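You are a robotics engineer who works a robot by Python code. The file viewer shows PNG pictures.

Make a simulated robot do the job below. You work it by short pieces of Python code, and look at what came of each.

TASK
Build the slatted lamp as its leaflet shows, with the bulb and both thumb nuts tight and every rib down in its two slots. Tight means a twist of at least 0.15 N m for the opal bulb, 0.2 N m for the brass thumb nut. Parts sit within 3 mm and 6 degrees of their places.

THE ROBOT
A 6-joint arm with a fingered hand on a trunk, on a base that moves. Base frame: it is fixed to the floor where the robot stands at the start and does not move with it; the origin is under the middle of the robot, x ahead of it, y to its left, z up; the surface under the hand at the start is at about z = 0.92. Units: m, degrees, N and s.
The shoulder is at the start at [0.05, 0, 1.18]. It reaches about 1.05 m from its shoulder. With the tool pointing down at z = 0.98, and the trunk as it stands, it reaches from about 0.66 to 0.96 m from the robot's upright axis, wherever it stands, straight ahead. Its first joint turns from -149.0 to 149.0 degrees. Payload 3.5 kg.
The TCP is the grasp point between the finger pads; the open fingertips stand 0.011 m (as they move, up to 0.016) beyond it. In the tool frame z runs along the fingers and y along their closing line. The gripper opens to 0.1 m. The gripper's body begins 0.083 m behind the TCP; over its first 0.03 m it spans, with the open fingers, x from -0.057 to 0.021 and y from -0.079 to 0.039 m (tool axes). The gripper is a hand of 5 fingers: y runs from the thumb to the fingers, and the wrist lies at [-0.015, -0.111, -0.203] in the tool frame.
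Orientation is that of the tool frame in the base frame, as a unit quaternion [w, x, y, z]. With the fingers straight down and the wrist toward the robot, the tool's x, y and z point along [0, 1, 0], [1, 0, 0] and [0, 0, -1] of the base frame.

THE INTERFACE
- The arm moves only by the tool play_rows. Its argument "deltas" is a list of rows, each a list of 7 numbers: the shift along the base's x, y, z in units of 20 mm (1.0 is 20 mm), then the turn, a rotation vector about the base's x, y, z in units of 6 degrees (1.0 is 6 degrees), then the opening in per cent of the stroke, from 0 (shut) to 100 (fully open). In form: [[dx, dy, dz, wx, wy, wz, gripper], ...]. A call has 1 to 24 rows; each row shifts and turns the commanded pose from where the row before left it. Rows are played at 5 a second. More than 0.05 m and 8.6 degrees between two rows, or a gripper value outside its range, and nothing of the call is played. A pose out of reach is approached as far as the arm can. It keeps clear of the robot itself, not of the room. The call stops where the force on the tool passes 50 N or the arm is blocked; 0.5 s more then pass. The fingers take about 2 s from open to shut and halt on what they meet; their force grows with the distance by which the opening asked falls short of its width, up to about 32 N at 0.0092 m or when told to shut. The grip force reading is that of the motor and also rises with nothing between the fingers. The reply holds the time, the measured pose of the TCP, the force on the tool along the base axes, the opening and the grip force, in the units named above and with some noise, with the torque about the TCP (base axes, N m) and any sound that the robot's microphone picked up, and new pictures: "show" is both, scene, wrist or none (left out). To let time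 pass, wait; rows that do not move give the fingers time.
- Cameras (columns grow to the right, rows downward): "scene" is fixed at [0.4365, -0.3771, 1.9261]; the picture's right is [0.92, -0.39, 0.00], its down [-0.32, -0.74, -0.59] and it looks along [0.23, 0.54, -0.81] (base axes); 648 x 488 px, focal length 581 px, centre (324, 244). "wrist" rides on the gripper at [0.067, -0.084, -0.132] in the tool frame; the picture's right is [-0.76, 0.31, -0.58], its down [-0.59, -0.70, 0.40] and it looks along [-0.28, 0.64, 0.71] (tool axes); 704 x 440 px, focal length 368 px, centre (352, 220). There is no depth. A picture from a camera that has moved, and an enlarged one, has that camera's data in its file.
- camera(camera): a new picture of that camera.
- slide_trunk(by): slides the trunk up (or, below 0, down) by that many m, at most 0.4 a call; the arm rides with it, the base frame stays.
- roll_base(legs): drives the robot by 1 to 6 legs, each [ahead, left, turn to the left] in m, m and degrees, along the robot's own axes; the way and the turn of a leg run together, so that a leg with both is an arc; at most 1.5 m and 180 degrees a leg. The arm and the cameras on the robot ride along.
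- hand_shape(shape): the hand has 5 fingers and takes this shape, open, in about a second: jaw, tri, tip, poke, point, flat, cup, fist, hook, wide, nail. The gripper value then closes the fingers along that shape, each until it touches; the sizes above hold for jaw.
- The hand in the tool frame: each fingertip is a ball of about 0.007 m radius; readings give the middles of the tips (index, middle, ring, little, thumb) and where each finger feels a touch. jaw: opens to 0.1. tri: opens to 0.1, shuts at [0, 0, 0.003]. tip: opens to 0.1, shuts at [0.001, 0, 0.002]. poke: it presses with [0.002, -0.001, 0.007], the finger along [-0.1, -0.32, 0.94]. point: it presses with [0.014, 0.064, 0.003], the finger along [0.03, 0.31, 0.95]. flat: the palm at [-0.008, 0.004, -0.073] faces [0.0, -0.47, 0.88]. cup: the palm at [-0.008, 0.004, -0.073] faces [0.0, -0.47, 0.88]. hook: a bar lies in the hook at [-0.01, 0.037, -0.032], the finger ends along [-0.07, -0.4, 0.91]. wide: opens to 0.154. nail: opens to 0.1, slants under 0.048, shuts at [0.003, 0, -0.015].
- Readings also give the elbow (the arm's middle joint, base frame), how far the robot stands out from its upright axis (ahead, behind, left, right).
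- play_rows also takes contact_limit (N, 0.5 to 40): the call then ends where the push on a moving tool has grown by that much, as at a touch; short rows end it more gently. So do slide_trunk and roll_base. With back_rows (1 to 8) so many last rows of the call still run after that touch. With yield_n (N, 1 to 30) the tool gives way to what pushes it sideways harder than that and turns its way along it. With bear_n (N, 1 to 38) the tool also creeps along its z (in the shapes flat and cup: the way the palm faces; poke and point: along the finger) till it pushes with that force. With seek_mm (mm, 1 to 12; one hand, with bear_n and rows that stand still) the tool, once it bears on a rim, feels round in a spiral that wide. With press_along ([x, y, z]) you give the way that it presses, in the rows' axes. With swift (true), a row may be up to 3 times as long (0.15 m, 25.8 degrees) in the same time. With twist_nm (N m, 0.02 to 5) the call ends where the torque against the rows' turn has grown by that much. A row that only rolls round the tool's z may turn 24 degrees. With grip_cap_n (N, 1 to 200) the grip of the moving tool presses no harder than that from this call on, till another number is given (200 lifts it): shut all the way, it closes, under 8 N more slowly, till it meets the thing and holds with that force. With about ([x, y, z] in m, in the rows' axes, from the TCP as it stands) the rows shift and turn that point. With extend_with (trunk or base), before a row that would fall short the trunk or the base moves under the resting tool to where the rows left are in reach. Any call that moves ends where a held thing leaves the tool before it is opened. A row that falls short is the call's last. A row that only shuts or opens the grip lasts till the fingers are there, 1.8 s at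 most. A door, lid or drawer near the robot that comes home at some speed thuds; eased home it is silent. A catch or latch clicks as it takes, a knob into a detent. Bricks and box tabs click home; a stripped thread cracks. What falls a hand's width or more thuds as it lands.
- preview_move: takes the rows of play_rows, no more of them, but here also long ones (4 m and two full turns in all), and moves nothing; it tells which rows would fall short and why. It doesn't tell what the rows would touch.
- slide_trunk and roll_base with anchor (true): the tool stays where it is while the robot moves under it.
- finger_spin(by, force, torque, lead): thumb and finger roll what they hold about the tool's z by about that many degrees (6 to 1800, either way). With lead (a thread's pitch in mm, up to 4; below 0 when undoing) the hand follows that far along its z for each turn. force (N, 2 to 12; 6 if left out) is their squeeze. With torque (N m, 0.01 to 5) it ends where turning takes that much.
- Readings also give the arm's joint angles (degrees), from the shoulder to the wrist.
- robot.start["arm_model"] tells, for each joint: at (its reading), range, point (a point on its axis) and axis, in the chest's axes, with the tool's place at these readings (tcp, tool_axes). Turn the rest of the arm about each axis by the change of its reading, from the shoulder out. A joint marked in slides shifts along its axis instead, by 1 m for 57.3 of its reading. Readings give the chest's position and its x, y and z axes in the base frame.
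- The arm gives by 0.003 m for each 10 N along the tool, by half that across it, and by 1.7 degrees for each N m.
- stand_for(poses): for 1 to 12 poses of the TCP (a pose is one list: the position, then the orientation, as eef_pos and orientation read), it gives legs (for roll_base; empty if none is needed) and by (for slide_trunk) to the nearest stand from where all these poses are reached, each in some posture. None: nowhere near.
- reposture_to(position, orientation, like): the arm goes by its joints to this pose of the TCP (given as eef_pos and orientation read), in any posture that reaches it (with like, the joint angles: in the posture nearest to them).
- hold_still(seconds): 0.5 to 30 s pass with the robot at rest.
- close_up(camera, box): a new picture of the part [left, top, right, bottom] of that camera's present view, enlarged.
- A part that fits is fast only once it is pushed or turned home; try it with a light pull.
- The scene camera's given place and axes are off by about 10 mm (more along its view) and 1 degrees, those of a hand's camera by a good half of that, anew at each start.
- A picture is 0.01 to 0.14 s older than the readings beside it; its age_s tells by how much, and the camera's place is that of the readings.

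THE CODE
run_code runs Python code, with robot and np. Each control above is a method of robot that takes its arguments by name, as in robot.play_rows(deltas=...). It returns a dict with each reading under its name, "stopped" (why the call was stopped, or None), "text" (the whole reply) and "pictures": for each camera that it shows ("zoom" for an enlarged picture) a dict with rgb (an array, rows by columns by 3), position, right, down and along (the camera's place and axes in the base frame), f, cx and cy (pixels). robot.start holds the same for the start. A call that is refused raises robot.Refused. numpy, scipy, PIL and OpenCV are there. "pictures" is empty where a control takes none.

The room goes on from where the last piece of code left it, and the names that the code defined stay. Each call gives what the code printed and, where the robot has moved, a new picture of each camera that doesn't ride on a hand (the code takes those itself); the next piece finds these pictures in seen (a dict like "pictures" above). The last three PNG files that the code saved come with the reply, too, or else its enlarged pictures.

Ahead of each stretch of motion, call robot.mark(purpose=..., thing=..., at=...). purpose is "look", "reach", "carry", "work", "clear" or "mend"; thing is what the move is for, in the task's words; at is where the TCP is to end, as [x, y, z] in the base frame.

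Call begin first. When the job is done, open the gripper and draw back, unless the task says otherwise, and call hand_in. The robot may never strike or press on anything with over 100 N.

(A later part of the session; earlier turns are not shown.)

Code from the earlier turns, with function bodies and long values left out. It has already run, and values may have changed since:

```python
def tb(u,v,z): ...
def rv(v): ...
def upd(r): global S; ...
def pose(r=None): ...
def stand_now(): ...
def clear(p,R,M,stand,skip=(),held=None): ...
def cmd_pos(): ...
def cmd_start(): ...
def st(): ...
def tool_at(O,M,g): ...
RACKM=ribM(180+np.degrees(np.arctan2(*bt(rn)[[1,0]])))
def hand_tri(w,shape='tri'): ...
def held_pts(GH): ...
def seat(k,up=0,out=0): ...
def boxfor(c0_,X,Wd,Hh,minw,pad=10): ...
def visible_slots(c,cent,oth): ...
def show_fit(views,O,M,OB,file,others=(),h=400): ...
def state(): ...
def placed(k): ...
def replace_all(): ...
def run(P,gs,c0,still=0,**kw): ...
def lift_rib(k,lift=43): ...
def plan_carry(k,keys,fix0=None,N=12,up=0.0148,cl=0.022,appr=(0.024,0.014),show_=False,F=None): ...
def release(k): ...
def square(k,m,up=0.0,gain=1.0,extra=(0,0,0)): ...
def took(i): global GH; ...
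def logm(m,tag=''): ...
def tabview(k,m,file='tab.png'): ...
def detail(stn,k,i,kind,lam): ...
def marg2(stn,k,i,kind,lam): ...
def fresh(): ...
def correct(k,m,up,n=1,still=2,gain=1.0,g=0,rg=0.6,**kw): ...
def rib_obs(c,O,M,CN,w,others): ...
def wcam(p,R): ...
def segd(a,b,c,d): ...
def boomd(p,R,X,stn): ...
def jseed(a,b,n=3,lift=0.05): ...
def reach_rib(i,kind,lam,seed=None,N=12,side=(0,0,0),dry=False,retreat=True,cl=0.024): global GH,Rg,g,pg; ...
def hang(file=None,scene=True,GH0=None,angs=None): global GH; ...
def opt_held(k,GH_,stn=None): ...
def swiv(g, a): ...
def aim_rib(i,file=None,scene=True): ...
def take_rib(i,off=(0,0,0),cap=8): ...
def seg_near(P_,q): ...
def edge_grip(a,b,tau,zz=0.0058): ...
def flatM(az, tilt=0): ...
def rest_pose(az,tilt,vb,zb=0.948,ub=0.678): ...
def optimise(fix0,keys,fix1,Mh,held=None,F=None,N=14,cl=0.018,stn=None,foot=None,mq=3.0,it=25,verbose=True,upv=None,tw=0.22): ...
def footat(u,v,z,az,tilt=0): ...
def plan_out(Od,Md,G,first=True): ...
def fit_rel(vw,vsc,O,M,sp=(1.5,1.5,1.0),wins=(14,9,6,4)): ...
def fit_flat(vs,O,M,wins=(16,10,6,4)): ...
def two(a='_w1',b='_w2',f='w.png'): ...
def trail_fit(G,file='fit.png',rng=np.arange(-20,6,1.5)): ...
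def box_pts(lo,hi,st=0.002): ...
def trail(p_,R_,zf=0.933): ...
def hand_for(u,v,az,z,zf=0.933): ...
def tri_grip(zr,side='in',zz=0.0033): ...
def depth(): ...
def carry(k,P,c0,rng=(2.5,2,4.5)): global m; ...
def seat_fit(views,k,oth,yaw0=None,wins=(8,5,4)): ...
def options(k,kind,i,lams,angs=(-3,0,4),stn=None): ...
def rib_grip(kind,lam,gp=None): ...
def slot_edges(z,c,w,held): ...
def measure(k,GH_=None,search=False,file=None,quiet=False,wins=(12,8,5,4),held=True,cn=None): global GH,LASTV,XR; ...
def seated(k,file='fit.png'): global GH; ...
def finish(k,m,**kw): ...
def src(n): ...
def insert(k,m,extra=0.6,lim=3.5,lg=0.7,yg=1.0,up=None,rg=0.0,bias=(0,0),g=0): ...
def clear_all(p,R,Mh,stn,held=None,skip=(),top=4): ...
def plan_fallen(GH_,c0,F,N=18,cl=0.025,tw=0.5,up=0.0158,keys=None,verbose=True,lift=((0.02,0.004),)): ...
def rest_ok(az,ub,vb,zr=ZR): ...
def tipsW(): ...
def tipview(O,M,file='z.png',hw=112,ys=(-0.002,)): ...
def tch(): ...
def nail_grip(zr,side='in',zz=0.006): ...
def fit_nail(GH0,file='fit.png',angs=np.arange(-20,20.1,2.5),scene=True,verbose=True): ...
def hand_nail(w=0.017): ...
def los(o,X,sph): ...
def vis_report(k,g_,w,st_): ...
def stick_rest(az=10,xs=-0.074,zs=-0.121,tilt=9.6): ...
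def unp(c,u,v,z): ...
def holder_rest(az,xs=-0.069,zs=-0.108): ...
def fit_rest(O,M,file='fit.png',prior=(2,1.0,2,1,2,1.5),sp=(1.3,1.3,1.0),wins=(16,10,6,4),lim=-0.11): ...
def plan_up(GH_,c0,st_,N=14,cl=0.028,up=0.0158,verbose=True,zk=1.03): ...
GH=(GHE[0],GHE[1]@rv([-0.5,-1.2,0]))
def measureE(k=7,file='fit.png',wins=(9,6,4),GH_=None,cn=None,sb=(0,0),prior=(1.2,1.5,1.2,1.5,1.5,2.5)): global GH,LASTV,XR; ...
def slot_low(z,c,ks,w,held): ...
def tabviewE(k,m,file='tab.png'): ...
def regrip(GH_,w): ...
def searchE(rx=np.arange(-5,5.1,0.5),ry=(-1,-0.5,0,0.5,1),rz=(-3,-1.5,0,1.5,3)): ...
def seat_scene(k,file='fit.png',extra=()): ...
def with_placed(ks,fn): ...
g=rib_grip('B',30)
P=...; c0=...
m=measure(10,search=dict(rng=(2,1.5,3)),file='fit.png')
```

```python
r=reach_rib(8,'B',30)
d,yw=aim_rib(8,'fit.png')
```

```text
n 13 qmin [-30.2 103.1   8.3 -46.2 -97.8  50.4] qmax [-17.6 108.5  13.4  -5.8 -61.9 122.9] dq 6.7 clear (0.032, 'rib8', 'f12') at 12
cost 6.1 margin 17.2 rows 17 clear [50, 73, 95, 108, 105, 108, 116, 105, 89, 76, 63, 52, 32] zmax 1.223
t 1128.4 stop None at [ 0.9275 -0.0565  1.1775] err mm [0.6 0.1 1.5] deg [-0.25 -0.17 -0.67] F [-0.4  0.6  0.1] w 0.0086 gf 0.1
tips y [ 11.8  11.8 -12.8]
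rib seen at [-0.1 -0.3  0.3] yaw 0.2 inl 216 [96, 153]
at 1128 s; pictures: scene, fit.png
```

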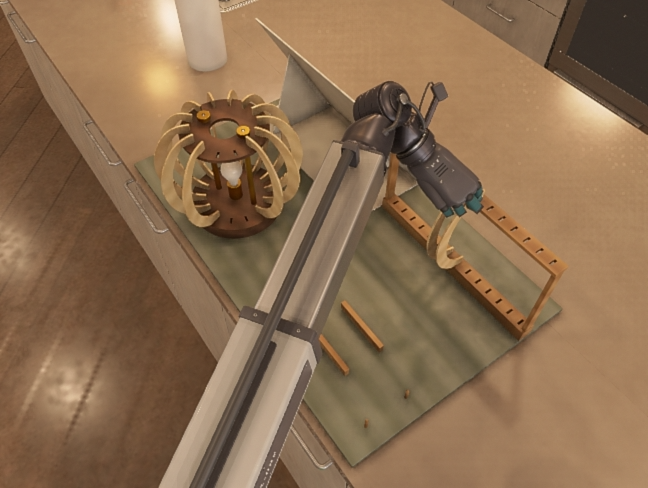

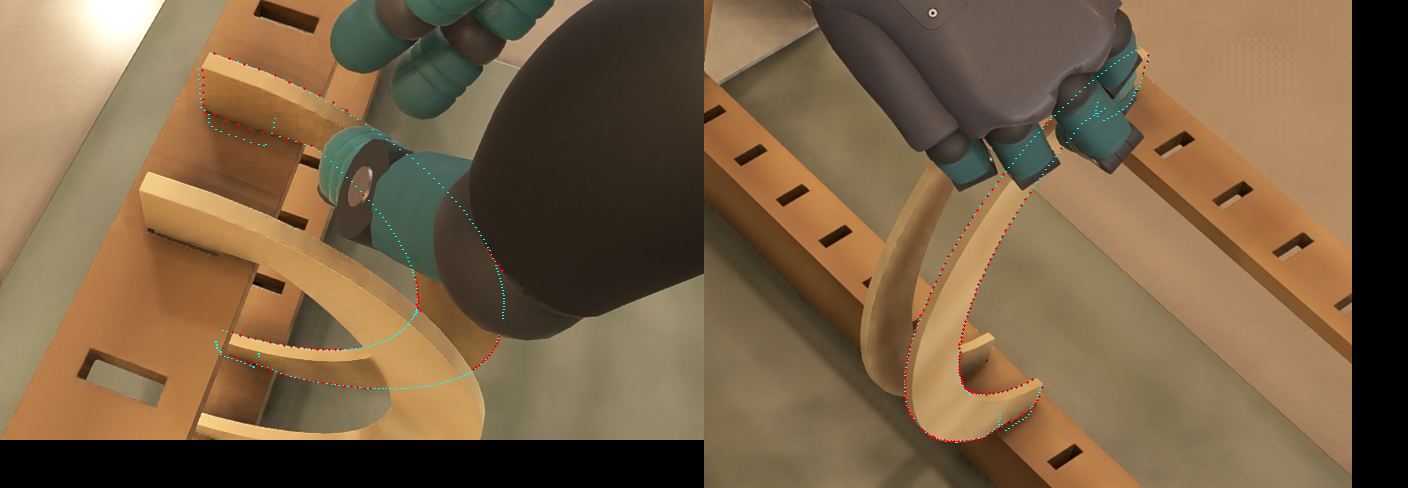

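```python
take_rib(8,off=(-0.8,-0.3,-1.5))
lift_rib(9)
hang('fit.png',GH0=(g[0]+np.array([-0.0014,0,0.0]),g[1]));depth();opt_held(9,GH)
P,c0,ok=plan_carry(9,[(0.82,-0.02,0.045,200),(0.72,0.08,0.04,230),(0.665,0.19,0.035,252)],show_=False,N=14,up=0.0158,appr=(0.026,0.018),cl=0.028);print(ok)
```

```text
near [ 9.7  8.2 -6.7] 8.2 1131.1
t 1131.7 None at [ 0.9338 -0.0551  1.1601] F [-0.2  0.7  0.2] T [-0.03 -0.    0.04] w 0.0067 gf 8.4 ['touch: [[0.0089, 0.0028, 0.002], [-0.0075, 0.003, 0.0031], -, -, [0.0003, -0.0009, 0.0029]]']
[ 9.7  7.9 -6.7]
t 1134.0 None at [ 0.9335 -0.0554  1.2051] F [-0.5  0.5 -0. ] T [-0.02  0.   -0.02] w 0.0064 gf 8.1 ['touch: [[0.0083, 0.004, 0.0019], [-0.0085, 0.0027, 0.0029], -, -, [-0.0003, -0.001, 0.0028]]']
rib fit n [100, 142] med 0.5 x [-1.01 -0.93  2.91  0.47 -0.23  1.03]
tips angle 5.2 best 5.2 hangs [ 5.5 -1.2 -3.3] [90.5  2.5 -1.   0. ] grip at [-32.3   1.  -12.3]
tips in rib [[-22.1, -7.8, -9.7], [-37.2, -8.1, -18.0], [-31.2, 6.7, -13.9]] depth below the edge [6.9 7.5 7.1]
9 marg [np.float64(28.1), np.float64(26.3)] [-43. 101.   0.   7. -33. -62.  82.] wrist foot [294. 416.] VIS scene [0.109 0.114] (0.0004, 'ring', 'f02')
n 20 qmin [ -43.2  102.     4.2  -54.7 -103.6   80. ] qmax [-16.9 108.9  14.3 -31.8 -62.9 123.6] dq 5.2 clear (0.005, 'ring', 'held') at 19
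cost 9.5 margins [17, 16, 13, 11, 12, 15, 19, 22, 21, 19, 17, 17, 17, 17, 19, 20, 23, 26, 28, 29]
clear [6, 5, 18, 53, 57, 55, 68, 85, 84, 83, 75, 74, 63, 39, 29, 33, 27, 13, 7, 5]
every row is in reach

False
at 1134 s; pictures: scene, fit.png
```

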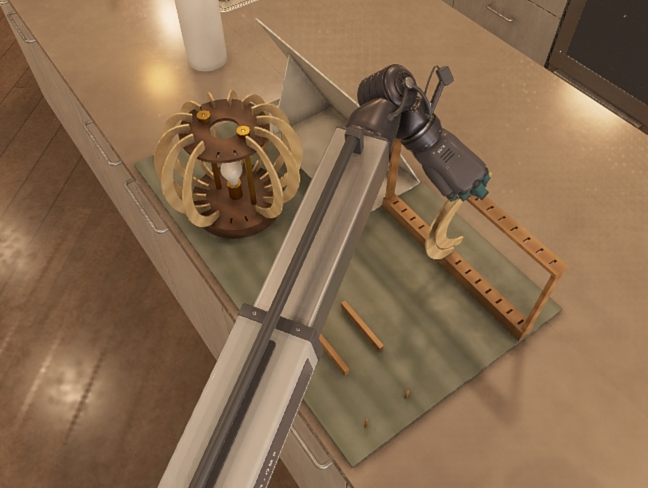

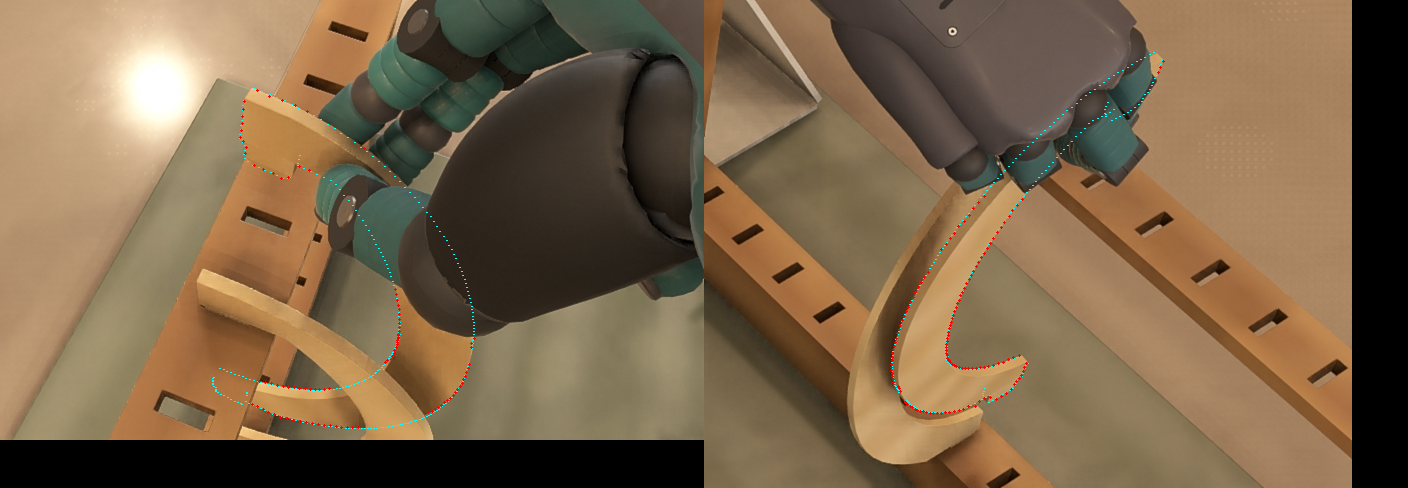

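```python
c0=cmd_start();p,R=c0;axx=RACKM[:,0]
fix0=[c0,(p+tb(-0.022,-0.002,0.006),rv(-axx*2.5)@R),(p+tb(-0.05,-0.004,0.009),rv(-axx*4.5)@R)]
P,c0,ok=plan_carry(9,[(0.82,-0.02,0.045,200),(0.72,0.08,0.04,230),(0.665,0.19,0.035,252)],fix0=fix0,show_=False,N=14,up=0.0158,appr=(0.026,0.018),cl=0.028);print(ok)
Cl=[clear(*P_,hand_tri(0.004),stand_now(),(),held_pts(GH))[0] for P_ in P[:-3]]
if min(Cl)>0.006: carry(9,P,c0);tabview(9,m)
```

```text
n 19 qmin [ -43.2  102.     4.2  -53.  -101.5   80. ] qmax [-17.1 108.7  14.4 -31.8 -62.9 123.2] dq 3.9 clear (0.005, 'ring', 'held') at 18
cost 5.6 margins [17, 15, 14, 14, 16, 20, 23, 22, 20, 18, 17, 17, 17, 18, 20, 23, 26, 28, 29]
clear [9, 18, 28, 30, 35, 56, 81, 83, 79, 72, 73, 62, 38, 30, 33, 27, 13, 7, 5]
every row is in reach

True
t 1138.4 stop None at [0.6597 0.2636 1.1745] err mm [ 0.  -1.1 -0.9] deg [-0.02 -0.1   0.19] F [0.2 1.  0.6] w 0.0061 gf 8.5
[-43.1, 102.0, 0.0, 7.2, -32.2, -62.9, 80.9] [ 9.   7.2 -6.4]
slots [(14, 0)] shift [0.3 0.7 0.4] rot [-0.03 -0.16  0.12] | rib n [153, 100, 103, 123] med 0.58 grip [-33.7  -0.  -11. ]
top (in,side,up) [ 0.7  0.2 13.5] foot [-3.   0.4 13.5] yaw -0.2
tips in rib [[-25.1, -8.3, -8.8], [-39.0, -8.3, -17.1], [-33.5, 6.1, -14.0]] depth below the edge [5.  5.6 6.1]
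at 1138 s; pictures: scene, fit.png, tab.png
```

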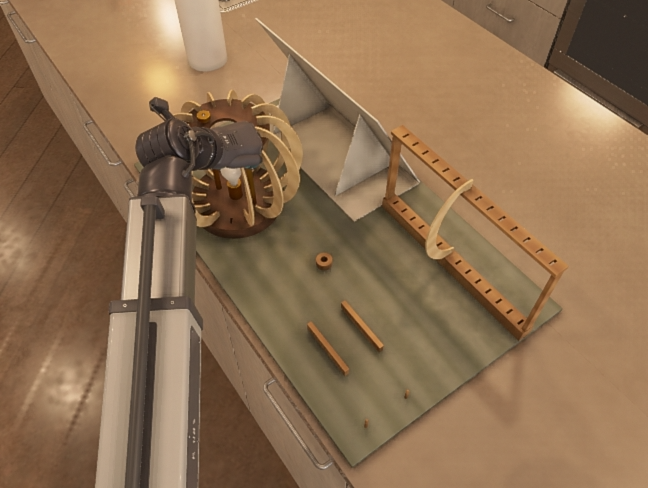

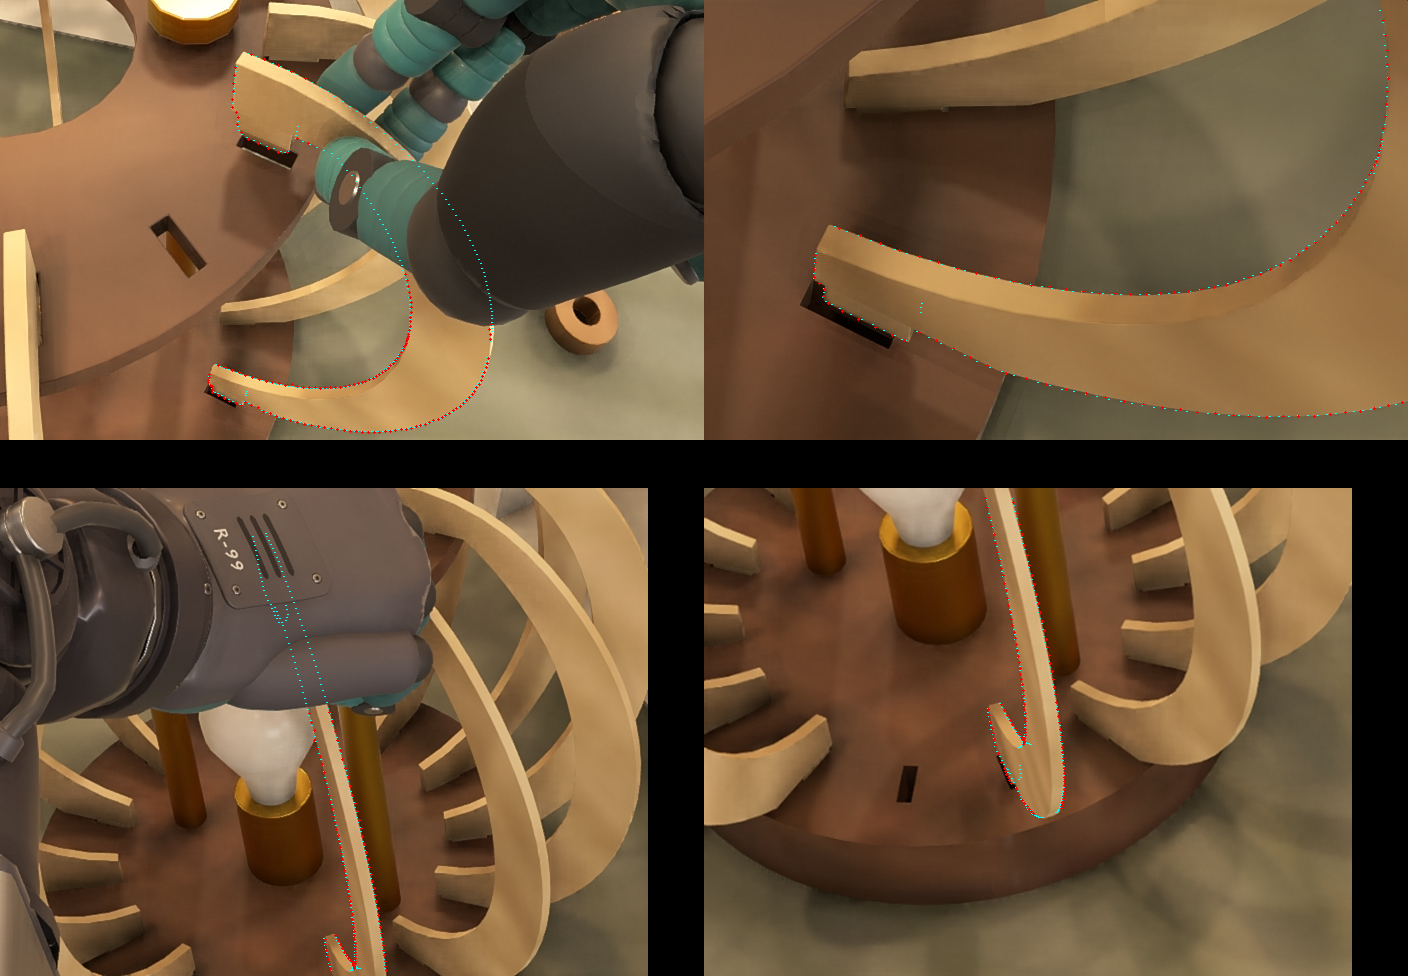

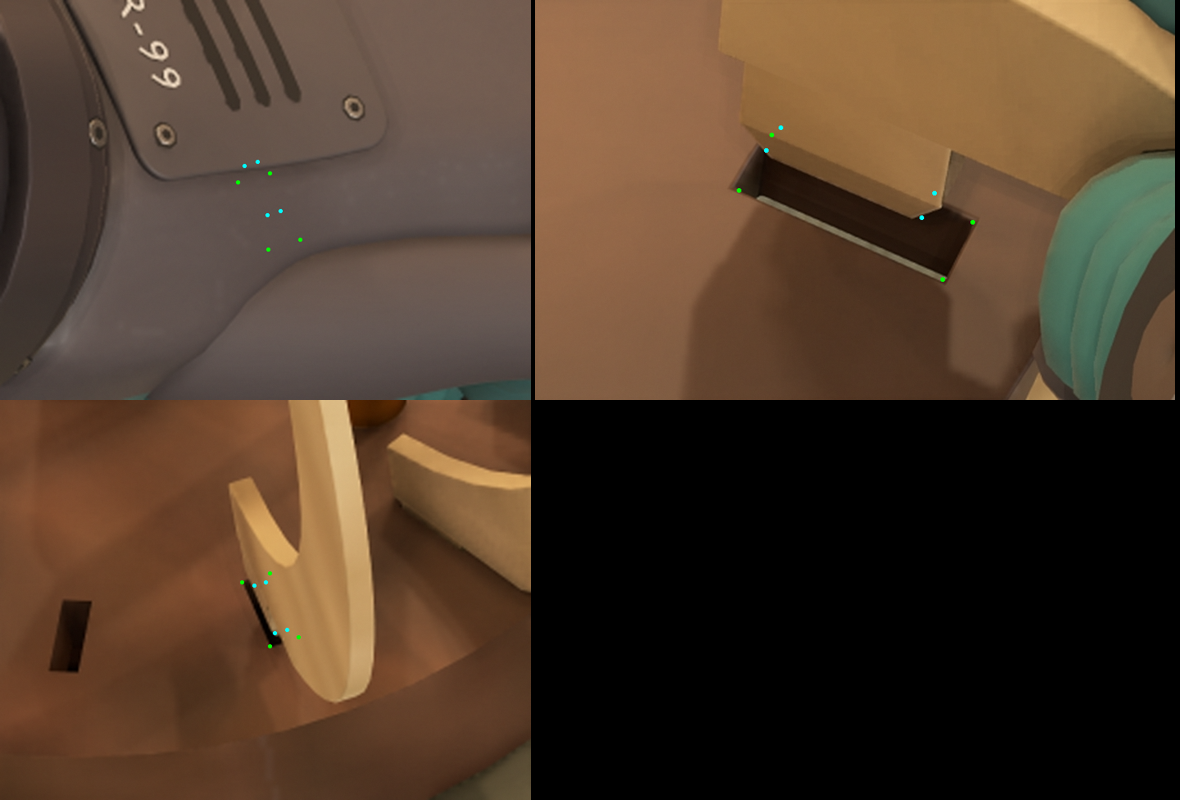

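```python
correct(9,m,0.0118,n=1,gain=0.9,rg=0.3)
m=measure(9,search=dict(rng=(2,1.5,3)),file='fit.png');tabview(9,m);depth();print(seat(9)[1].T@(pose()[0]-cmd_pos())*1000)
```

```text
moved [ 0.1 -1.4 -2.2] [ 0.94 -0.26  0.22]  gf 7.8 t 1139.1
slots [(11, 0)] shift [ 0.9  0.3 -0.7] rot [-0.03 -0.03  0.22] | rib n [153, 99, 103, 121] med 0.56 grip [-33.    1.7 -12.1]
top (in,side,up) [ 0.7 -0.1 11.5] foot [ 0.3 -0.1 11.5] yaw -0.2
tips in rib [[-24.5, -6.6, -9.9], [-38.4, -6.5, -18.1], [-32.8, 7.9, -15.0]] depth below the edge [6.2 6.9 7.3]
[ 0.3729  1.8979 -0.7082]
at 1139 s; pictures: scene, fit.png, tab.png
```

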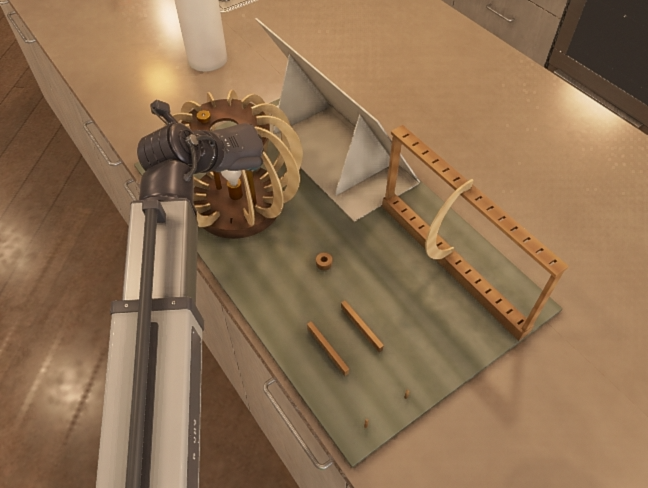

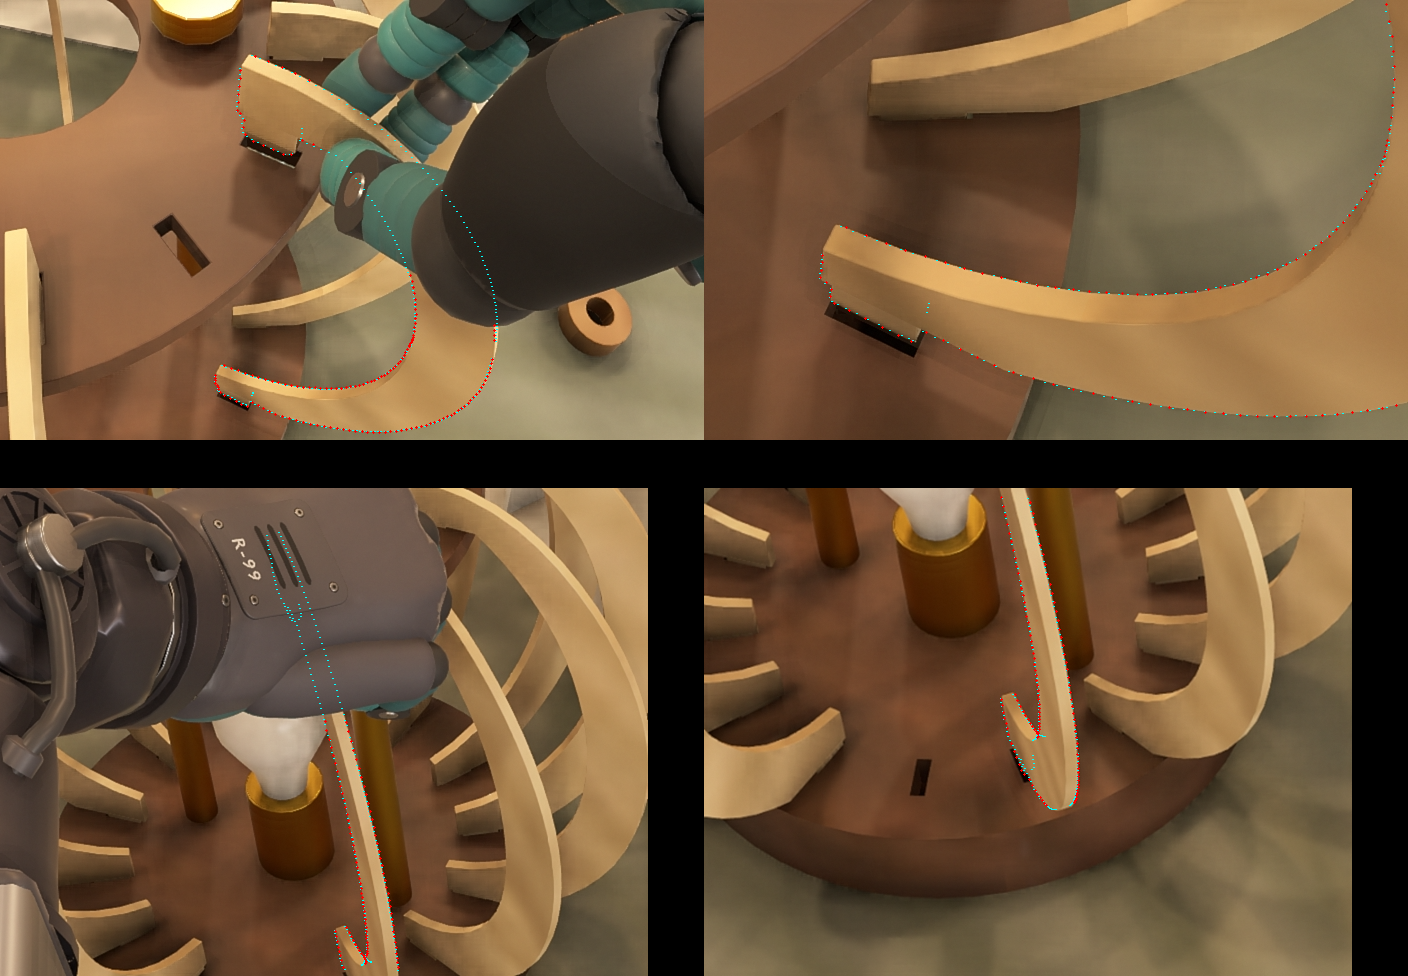

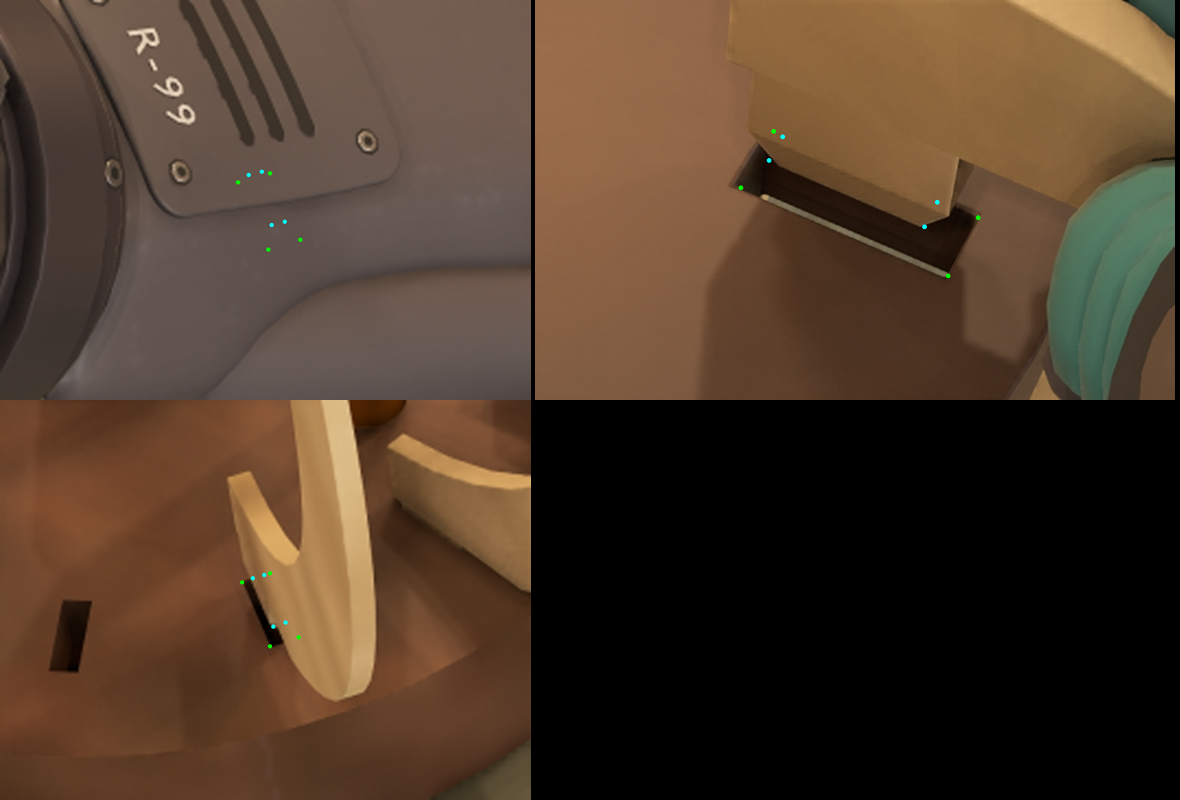

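```python
x=finish(9,m,extra=-0.5,lg=0.7,bias=(0,0.1));print(S['contact_force'])
```

```text
insert 11.3 went [ -1.2  -1.  -11.1] full way F [-0.6  1.2  0.4] gf 8.3 t 1140.9 []
open [ 13.8  13.9 -14.3]
seat k=9: yaw 1.0 up 0.2 in -0.4 side -0.4 tilt 0.11 -0.36 inliers 426/460
tips in rib frame [[-24.0, -11.9, -8.3], [-39.7, -13.6, -17.0], [-33.1, 15.4, -13.5]]
[-0.8, -0.2, -0.1]
at 1143 s; pictures: scene, fit.png
```

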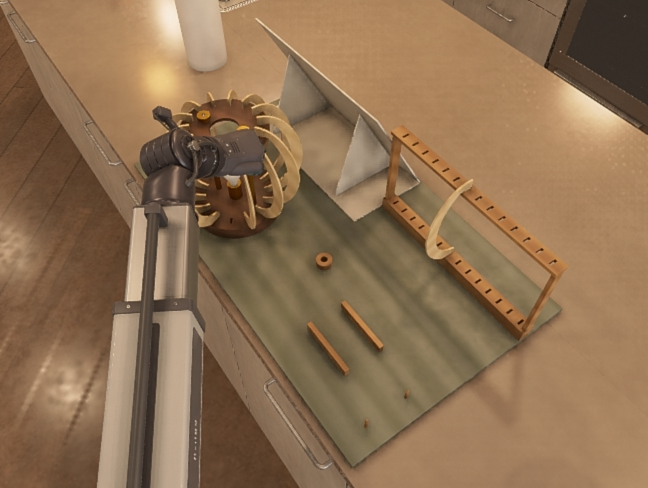

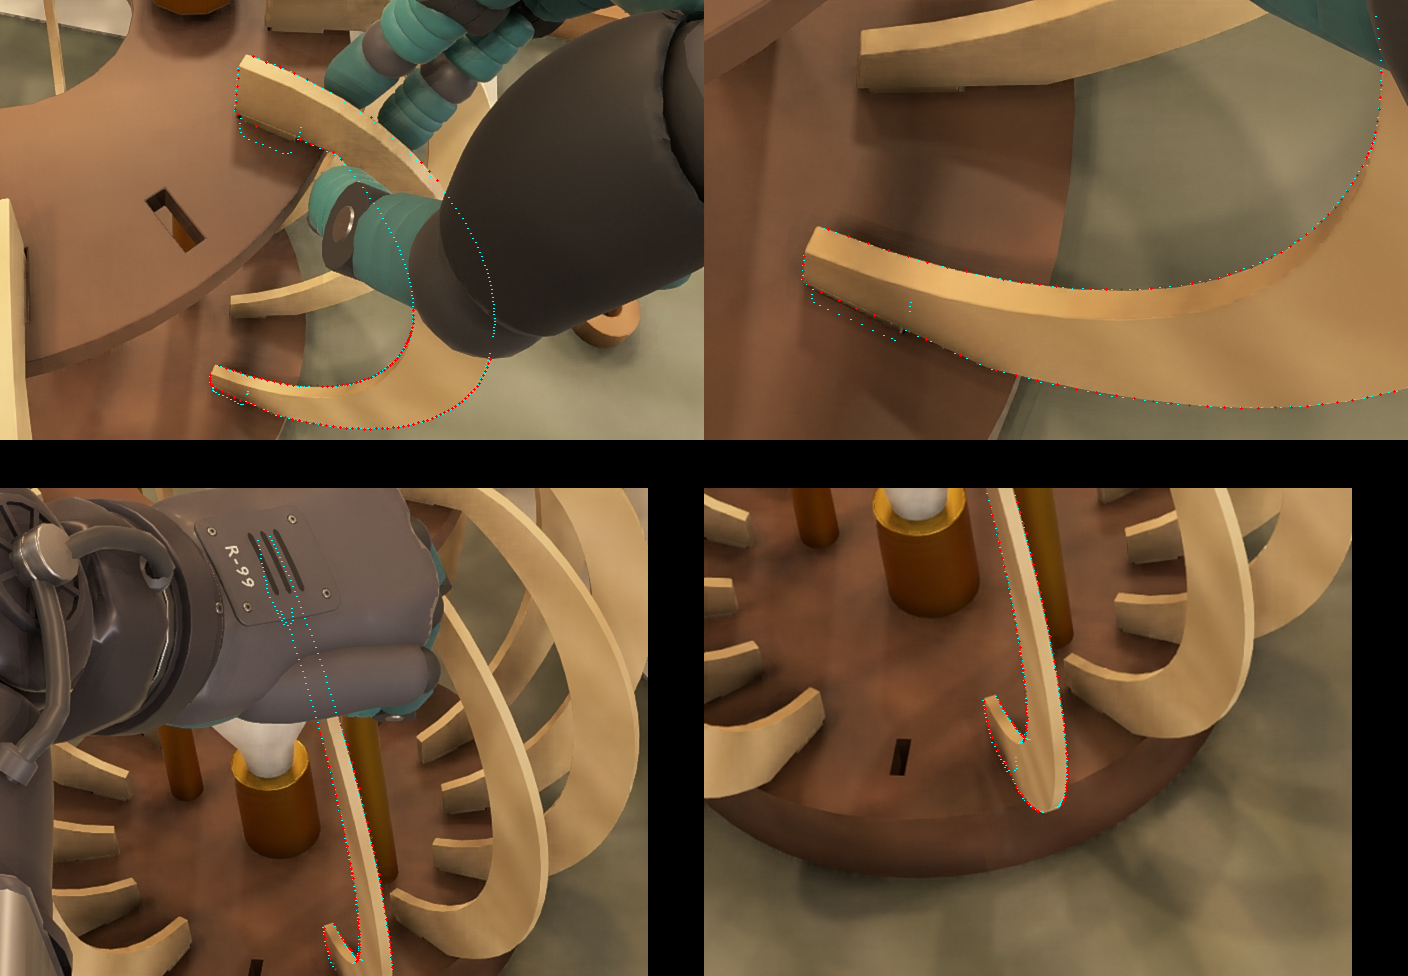

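```python
r=reach_rib(7,'B',31,side=-seat(9)[1][:,1]*0.001)
d,yw=aim_rib(7,'fit.png')
```

```text
n 10 qmin [-40.4 102.6   6.9 -47.3 -98.4  84.8] qmax [-19.7 106.9  14.1 -33.1 -68.5 125.6] dq 4.7 clear (0.0324, 'rib7', 'f12') at 9
cost 5.3 margin 16.6 rows 14 clear [47, 69, 92, 119, 124, 125, 109, 84, 58, 32] zmax 1.223
t 1146.7 stop None at [ 0.9239 -0.03    1.1763] err mm [-2.1 -1.4  0.6] deg [0.34 0.04 0.34] F [-0.5  0.6  0.8] w 0.0085 gf 0.0
tips y [ 12.   12.1 -12.3]
rib seen at [-0.3  0.2  1.2] yaw -0.7 inl 266 [142, 151]
at 1147 s; pictures: scene, fit.png
```

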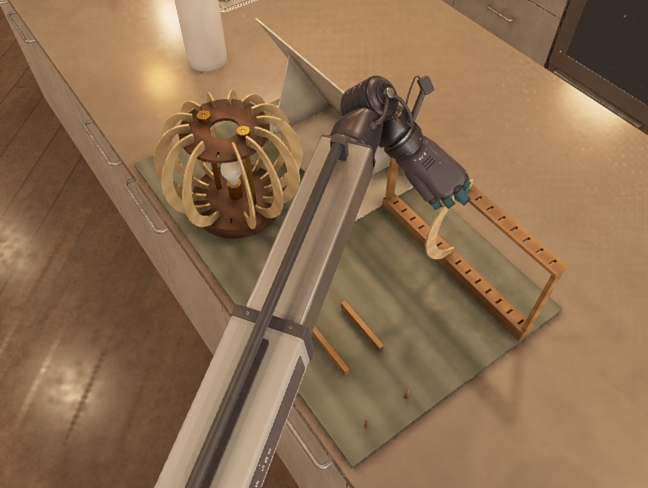

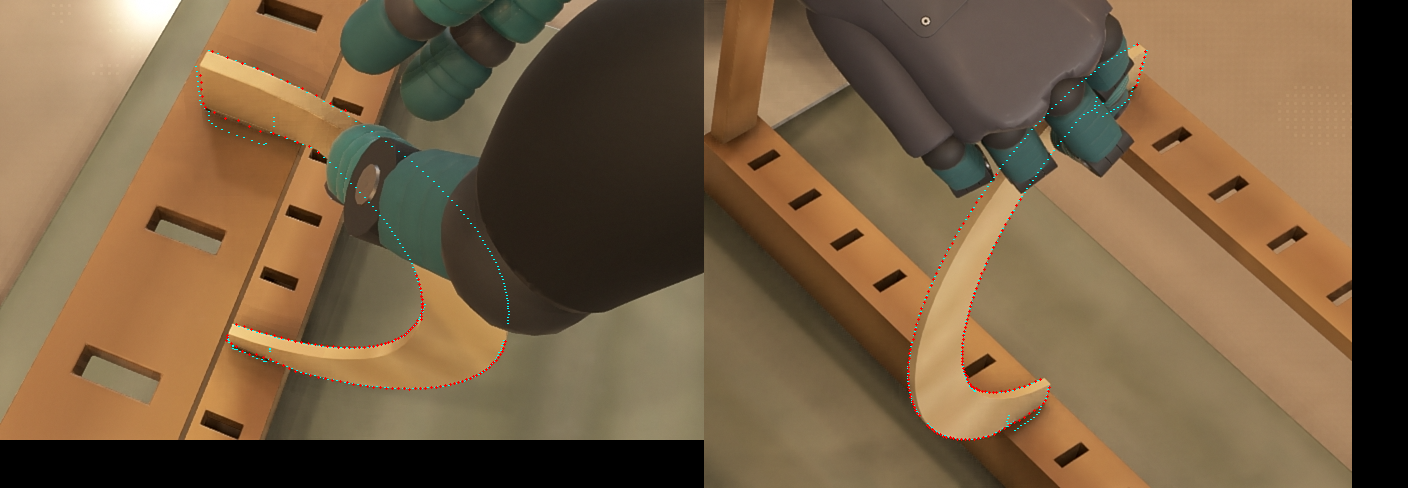

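```python
take_rib(7,off=(-0.6,0.0,-1.0))
lift_rib(8)
hang('fit.png',GH0=(g[0]+np.array([-0.0014,0,0.0]),g[1]));depth();opt_held(8,GH)
P,c0,ok=plan_carry(8,[(0.82,0.0,0.045,195),(0.70,0.08,0.04,215),(0.60,0.19,0.035,230),(0.60,0.255,0.03,232)],show_=True,N=14,up=0.0158,appr=(0.026,0.022),cl=0.028);print(ok)
```

```text
near [ 7.9  7.9 -7. ] 3.4 1149.1
t 1149.9 None at [ 0.933  -0.029   1.1611] F [-0.3 -0.2  0.5] T [0.01 0.01 0.03] w 0.0034 gf 8.7 ['touch: [[0.0078, 0.0018, 0.0026], [-0.0091, 0.0018, 0.0038], -, -, [0.0004, -0.002, 0.0023]]']
[ 8.5  7.  -7. ]
t 1152.0 None at [ 0.933  -0.0271  1.2051] F [ 0.1 -0.3  0.2] T [-0.01 -0.01 -0.02] w 0.0034 gf 7.9 ['touch: [[0.008, 0.003, 0.002], [-0.0094, 0.0024, 0.0028], -, -, [0.0004, -0.0027, 0.0016]]']
rib fit n [118, 157] med 0.59 x [-0.95 -0.35  0.    0.31 -0.24  0.94]
tips angle 5.2 best 3.4 hangs [ 1.8 -0.6 -2.2] [138.8   0.   -0.5   0. ] grip at [-32.6   0.5  -9.7]
tips in rib [[-23.8, -7.6, -6.8], [-37.3, -6.9, -16.7], [-31.9, 7.5, -11.1]] depth below the edge [3.6 6.4 4.3]
8 marg [np.float64(31.8), np.float64(29.9)] [-52. 100.   0.  10. -45. -83. 112.] wrist foot [305. 406.] hid scene [0.156 0.131] (0.0025, 'ring', 'f02')
n 20 qmin [ -52.3  101.7    3.4  -48.2 -100.9  109.1] qmax [-19.  107.3  15.1 -45.  -84.2 126. ] dq 3.2 clear (0.005, 'ring', 'held') at 19
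cost 5.9 margins [15, 15, 14, 16, 18, 20, 22, 20, 17, 15, 14, 14, 15, 17, 21, 27, 29, 30, 31, 31]
clear [31, 38, 55, 71, 69, 67, 66, 62, 59, 60, 65, 66, 53, 34, 29, 36, 24, 12, 6, 5]
every row is in reach

[ 0.9587 -0.0291  1.2157] phi 178 foot [ 0.952  -0.0217  0.9938]
[ 0.9047 -0.0271  1.223 ] phi 180 foot [ 0.8977 -0.0207  1.001 ]
[ 0.8439 -0.0049  1.2213] phi -169 foot [ 0.8359 -0.0035  0.9993]
[0.7855 0.0271 1.2181] phi -158 foot [0.7776 0.0255 0.996 ]
[0.7307 0.0658 1.2165] phi -149 foot [0.7237 0.063  0.9944]
[0.6809 0.1103 1.2172] phi -141 foot [0.6759 0.1064 0.9951]
[0.6381 0.1609 1.2199] phi -135 foot [0.6365 0.1558 0.9978]
[0.6128 0.22   1.2216] phi -130 foot [0.6126 0.2145 0.9995]
[0.6216 0.2791 1.2065] phi -128 foot [0.6175 0.2726 0.9845]
[0.6388 0.3055 1.1895] phi -128 foot [0.6333 0.298  0.9676]
True
at 1152 s; pictures: scene, fit.png
```

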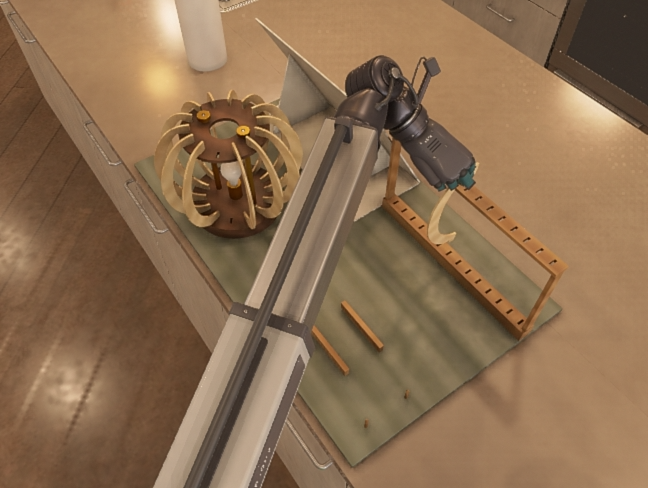

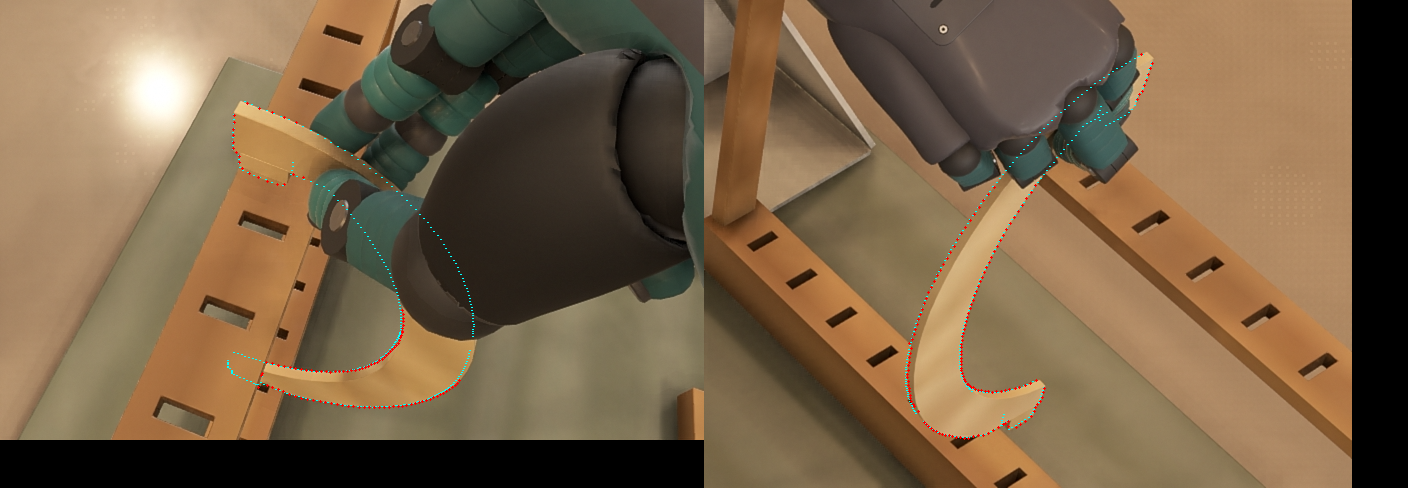

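```python
carry(8,P,c0);tabview(8,m)
```

```text
t 1157.3 stop None at [0.6225 0.2836 1.1785] err mm [1.4 0.4 0.4] deg [ 0.4  -0.19  0.22] F [-0.5 -0.6  0.9] w 0.0033 gf 7.9
[-51.3, 101.7, 0.0, 10.0, -44.9, -83.6, 111.1] [ 8.5  7.  -7. ]
slots [(3, 0)] shift [0.3 1.2 0.3] rot [ 0.09  0.05 -0.16] | rib n [124, 80, 101, 125] med 0.54 grip [-32.2   1.4 -10.8]
top (in,side,up) [ 1.6  0.2 17.3] foot [ 3.   5.8 17.4] yaw 1.2
tips in rib [[-23.6, -6.8, -7.8], [-37.1, -6.1, -17.7], [-31.4, 8.3, -12.4]] depth below the edge [4.5 7.3 5.7]
at 1157 s; pictures: scene, fit.png, tab.png
```

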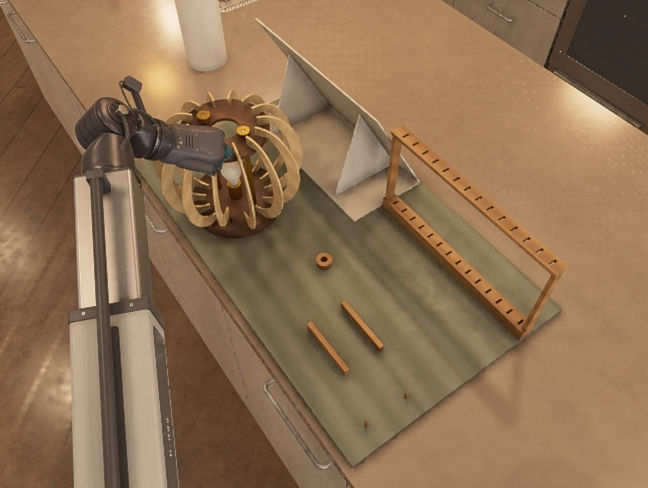

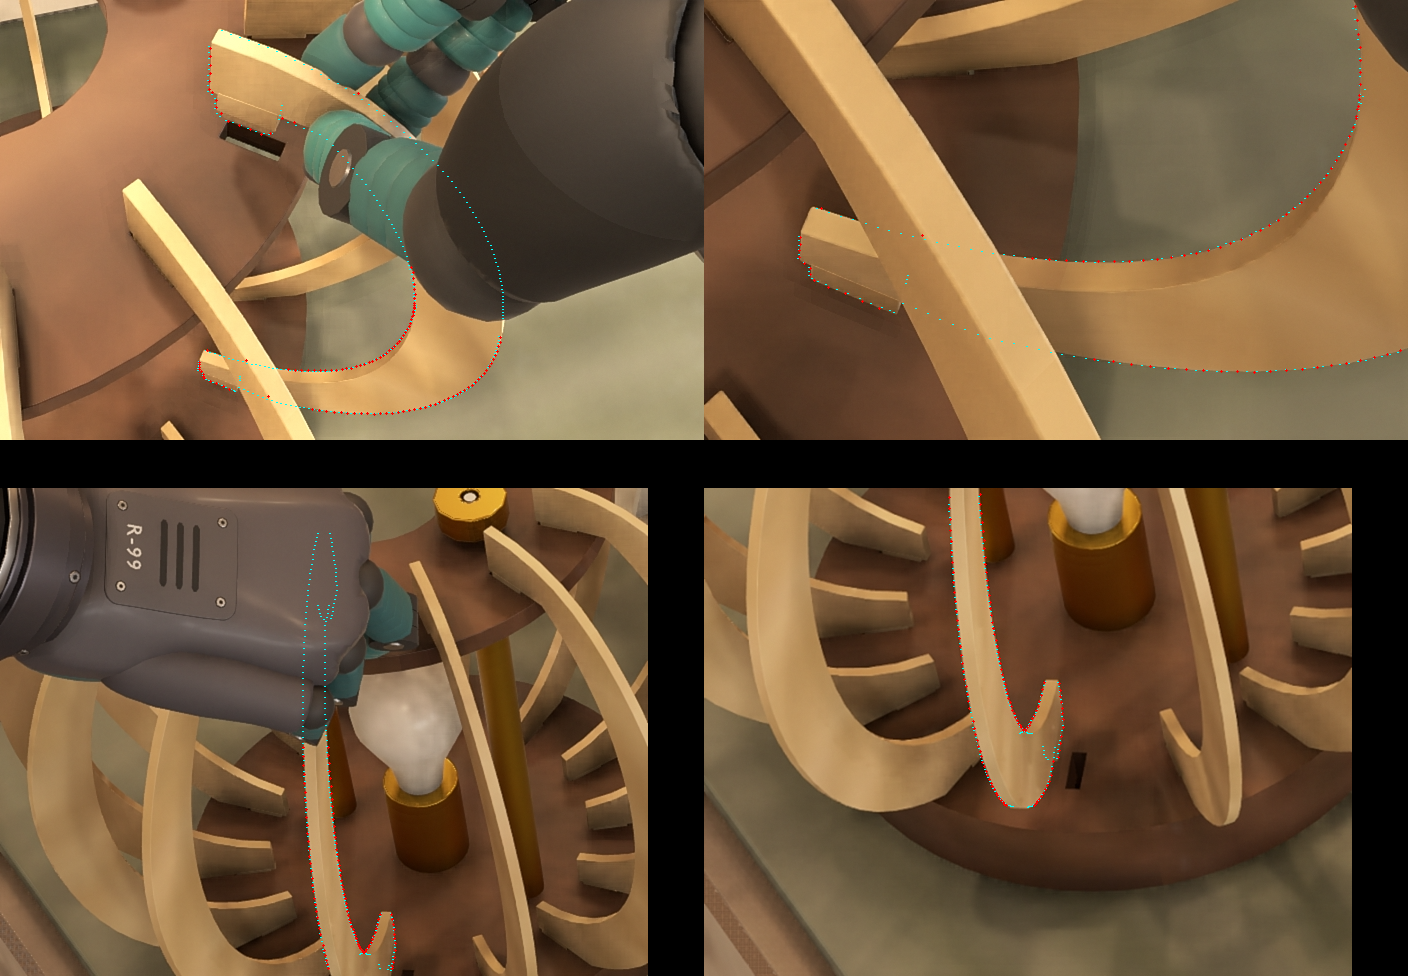

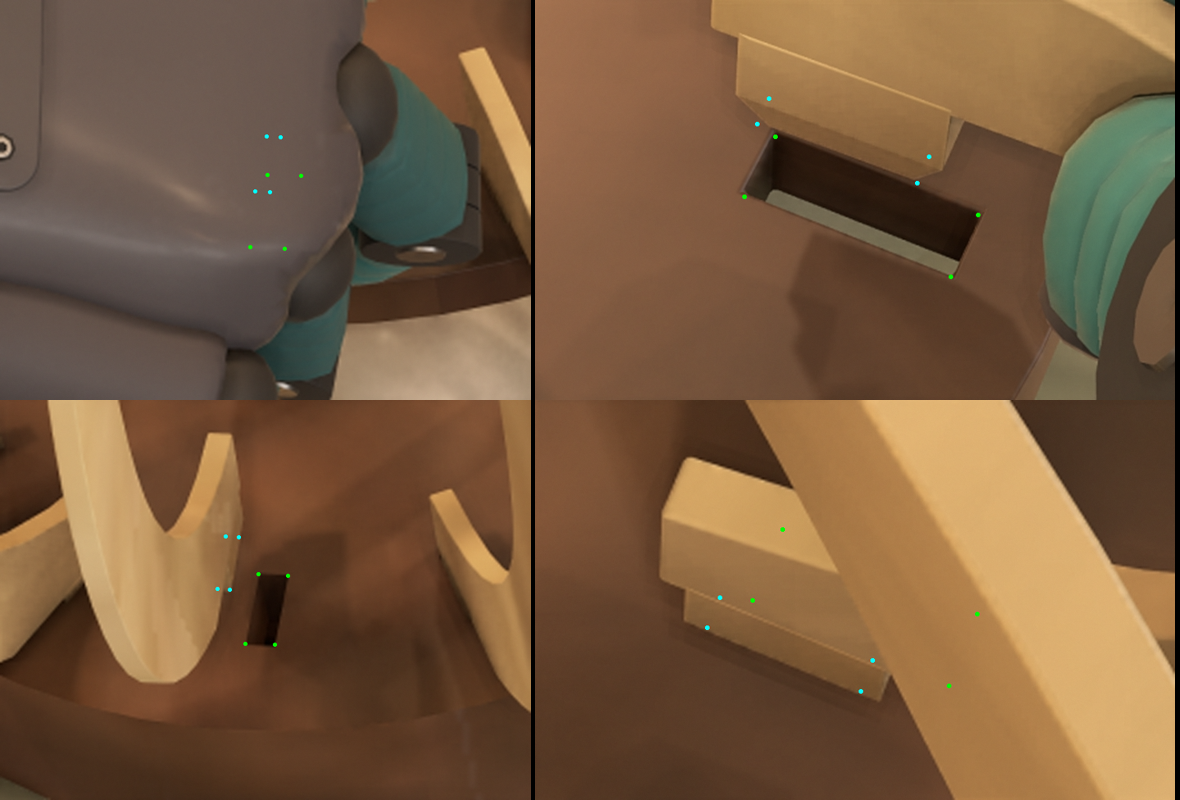

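```python
print(clear_all(*tool_at(*seat(8),GH),hand_tri(0.014),stand_now()))
correct(8,m,0.012,n=2,gain=0.92,rg=0.3)
m=measure(8,search=dict(rng=(2,1.5,3)),file='fit.png');tabview(8,m);depth()
```

```text
[(1, 'ring', 'f02'), (10, 'L7', 't1'), (12, 'L9', 'f01'), (49, 'L10', 'f01')]
moved [-1.1 -0.3 -4.6] [-1.26 -0.94 -1.1 ]  gf 8.3 t 1158.1
slots [] shift [-0. -0.  0.] rot [0. 0. 0.] | rib n [109, 62, 85, 99] med 1.36 grip [-32.1   1.7 -11. ]
top (in,side,up) [-1.1  0.7 13.2] foot [-5.3  2.5 13.2] yaw 1.8
tips in rib [[-23.8, -6.7, -7.8], [-37.1, -5.8, -17.9], [-31.1, 8.5, -12.7]] depth below the edge [4.5 7.5 6.1]
at 1158 s; pictures: scene, fit.png, tab.png
```

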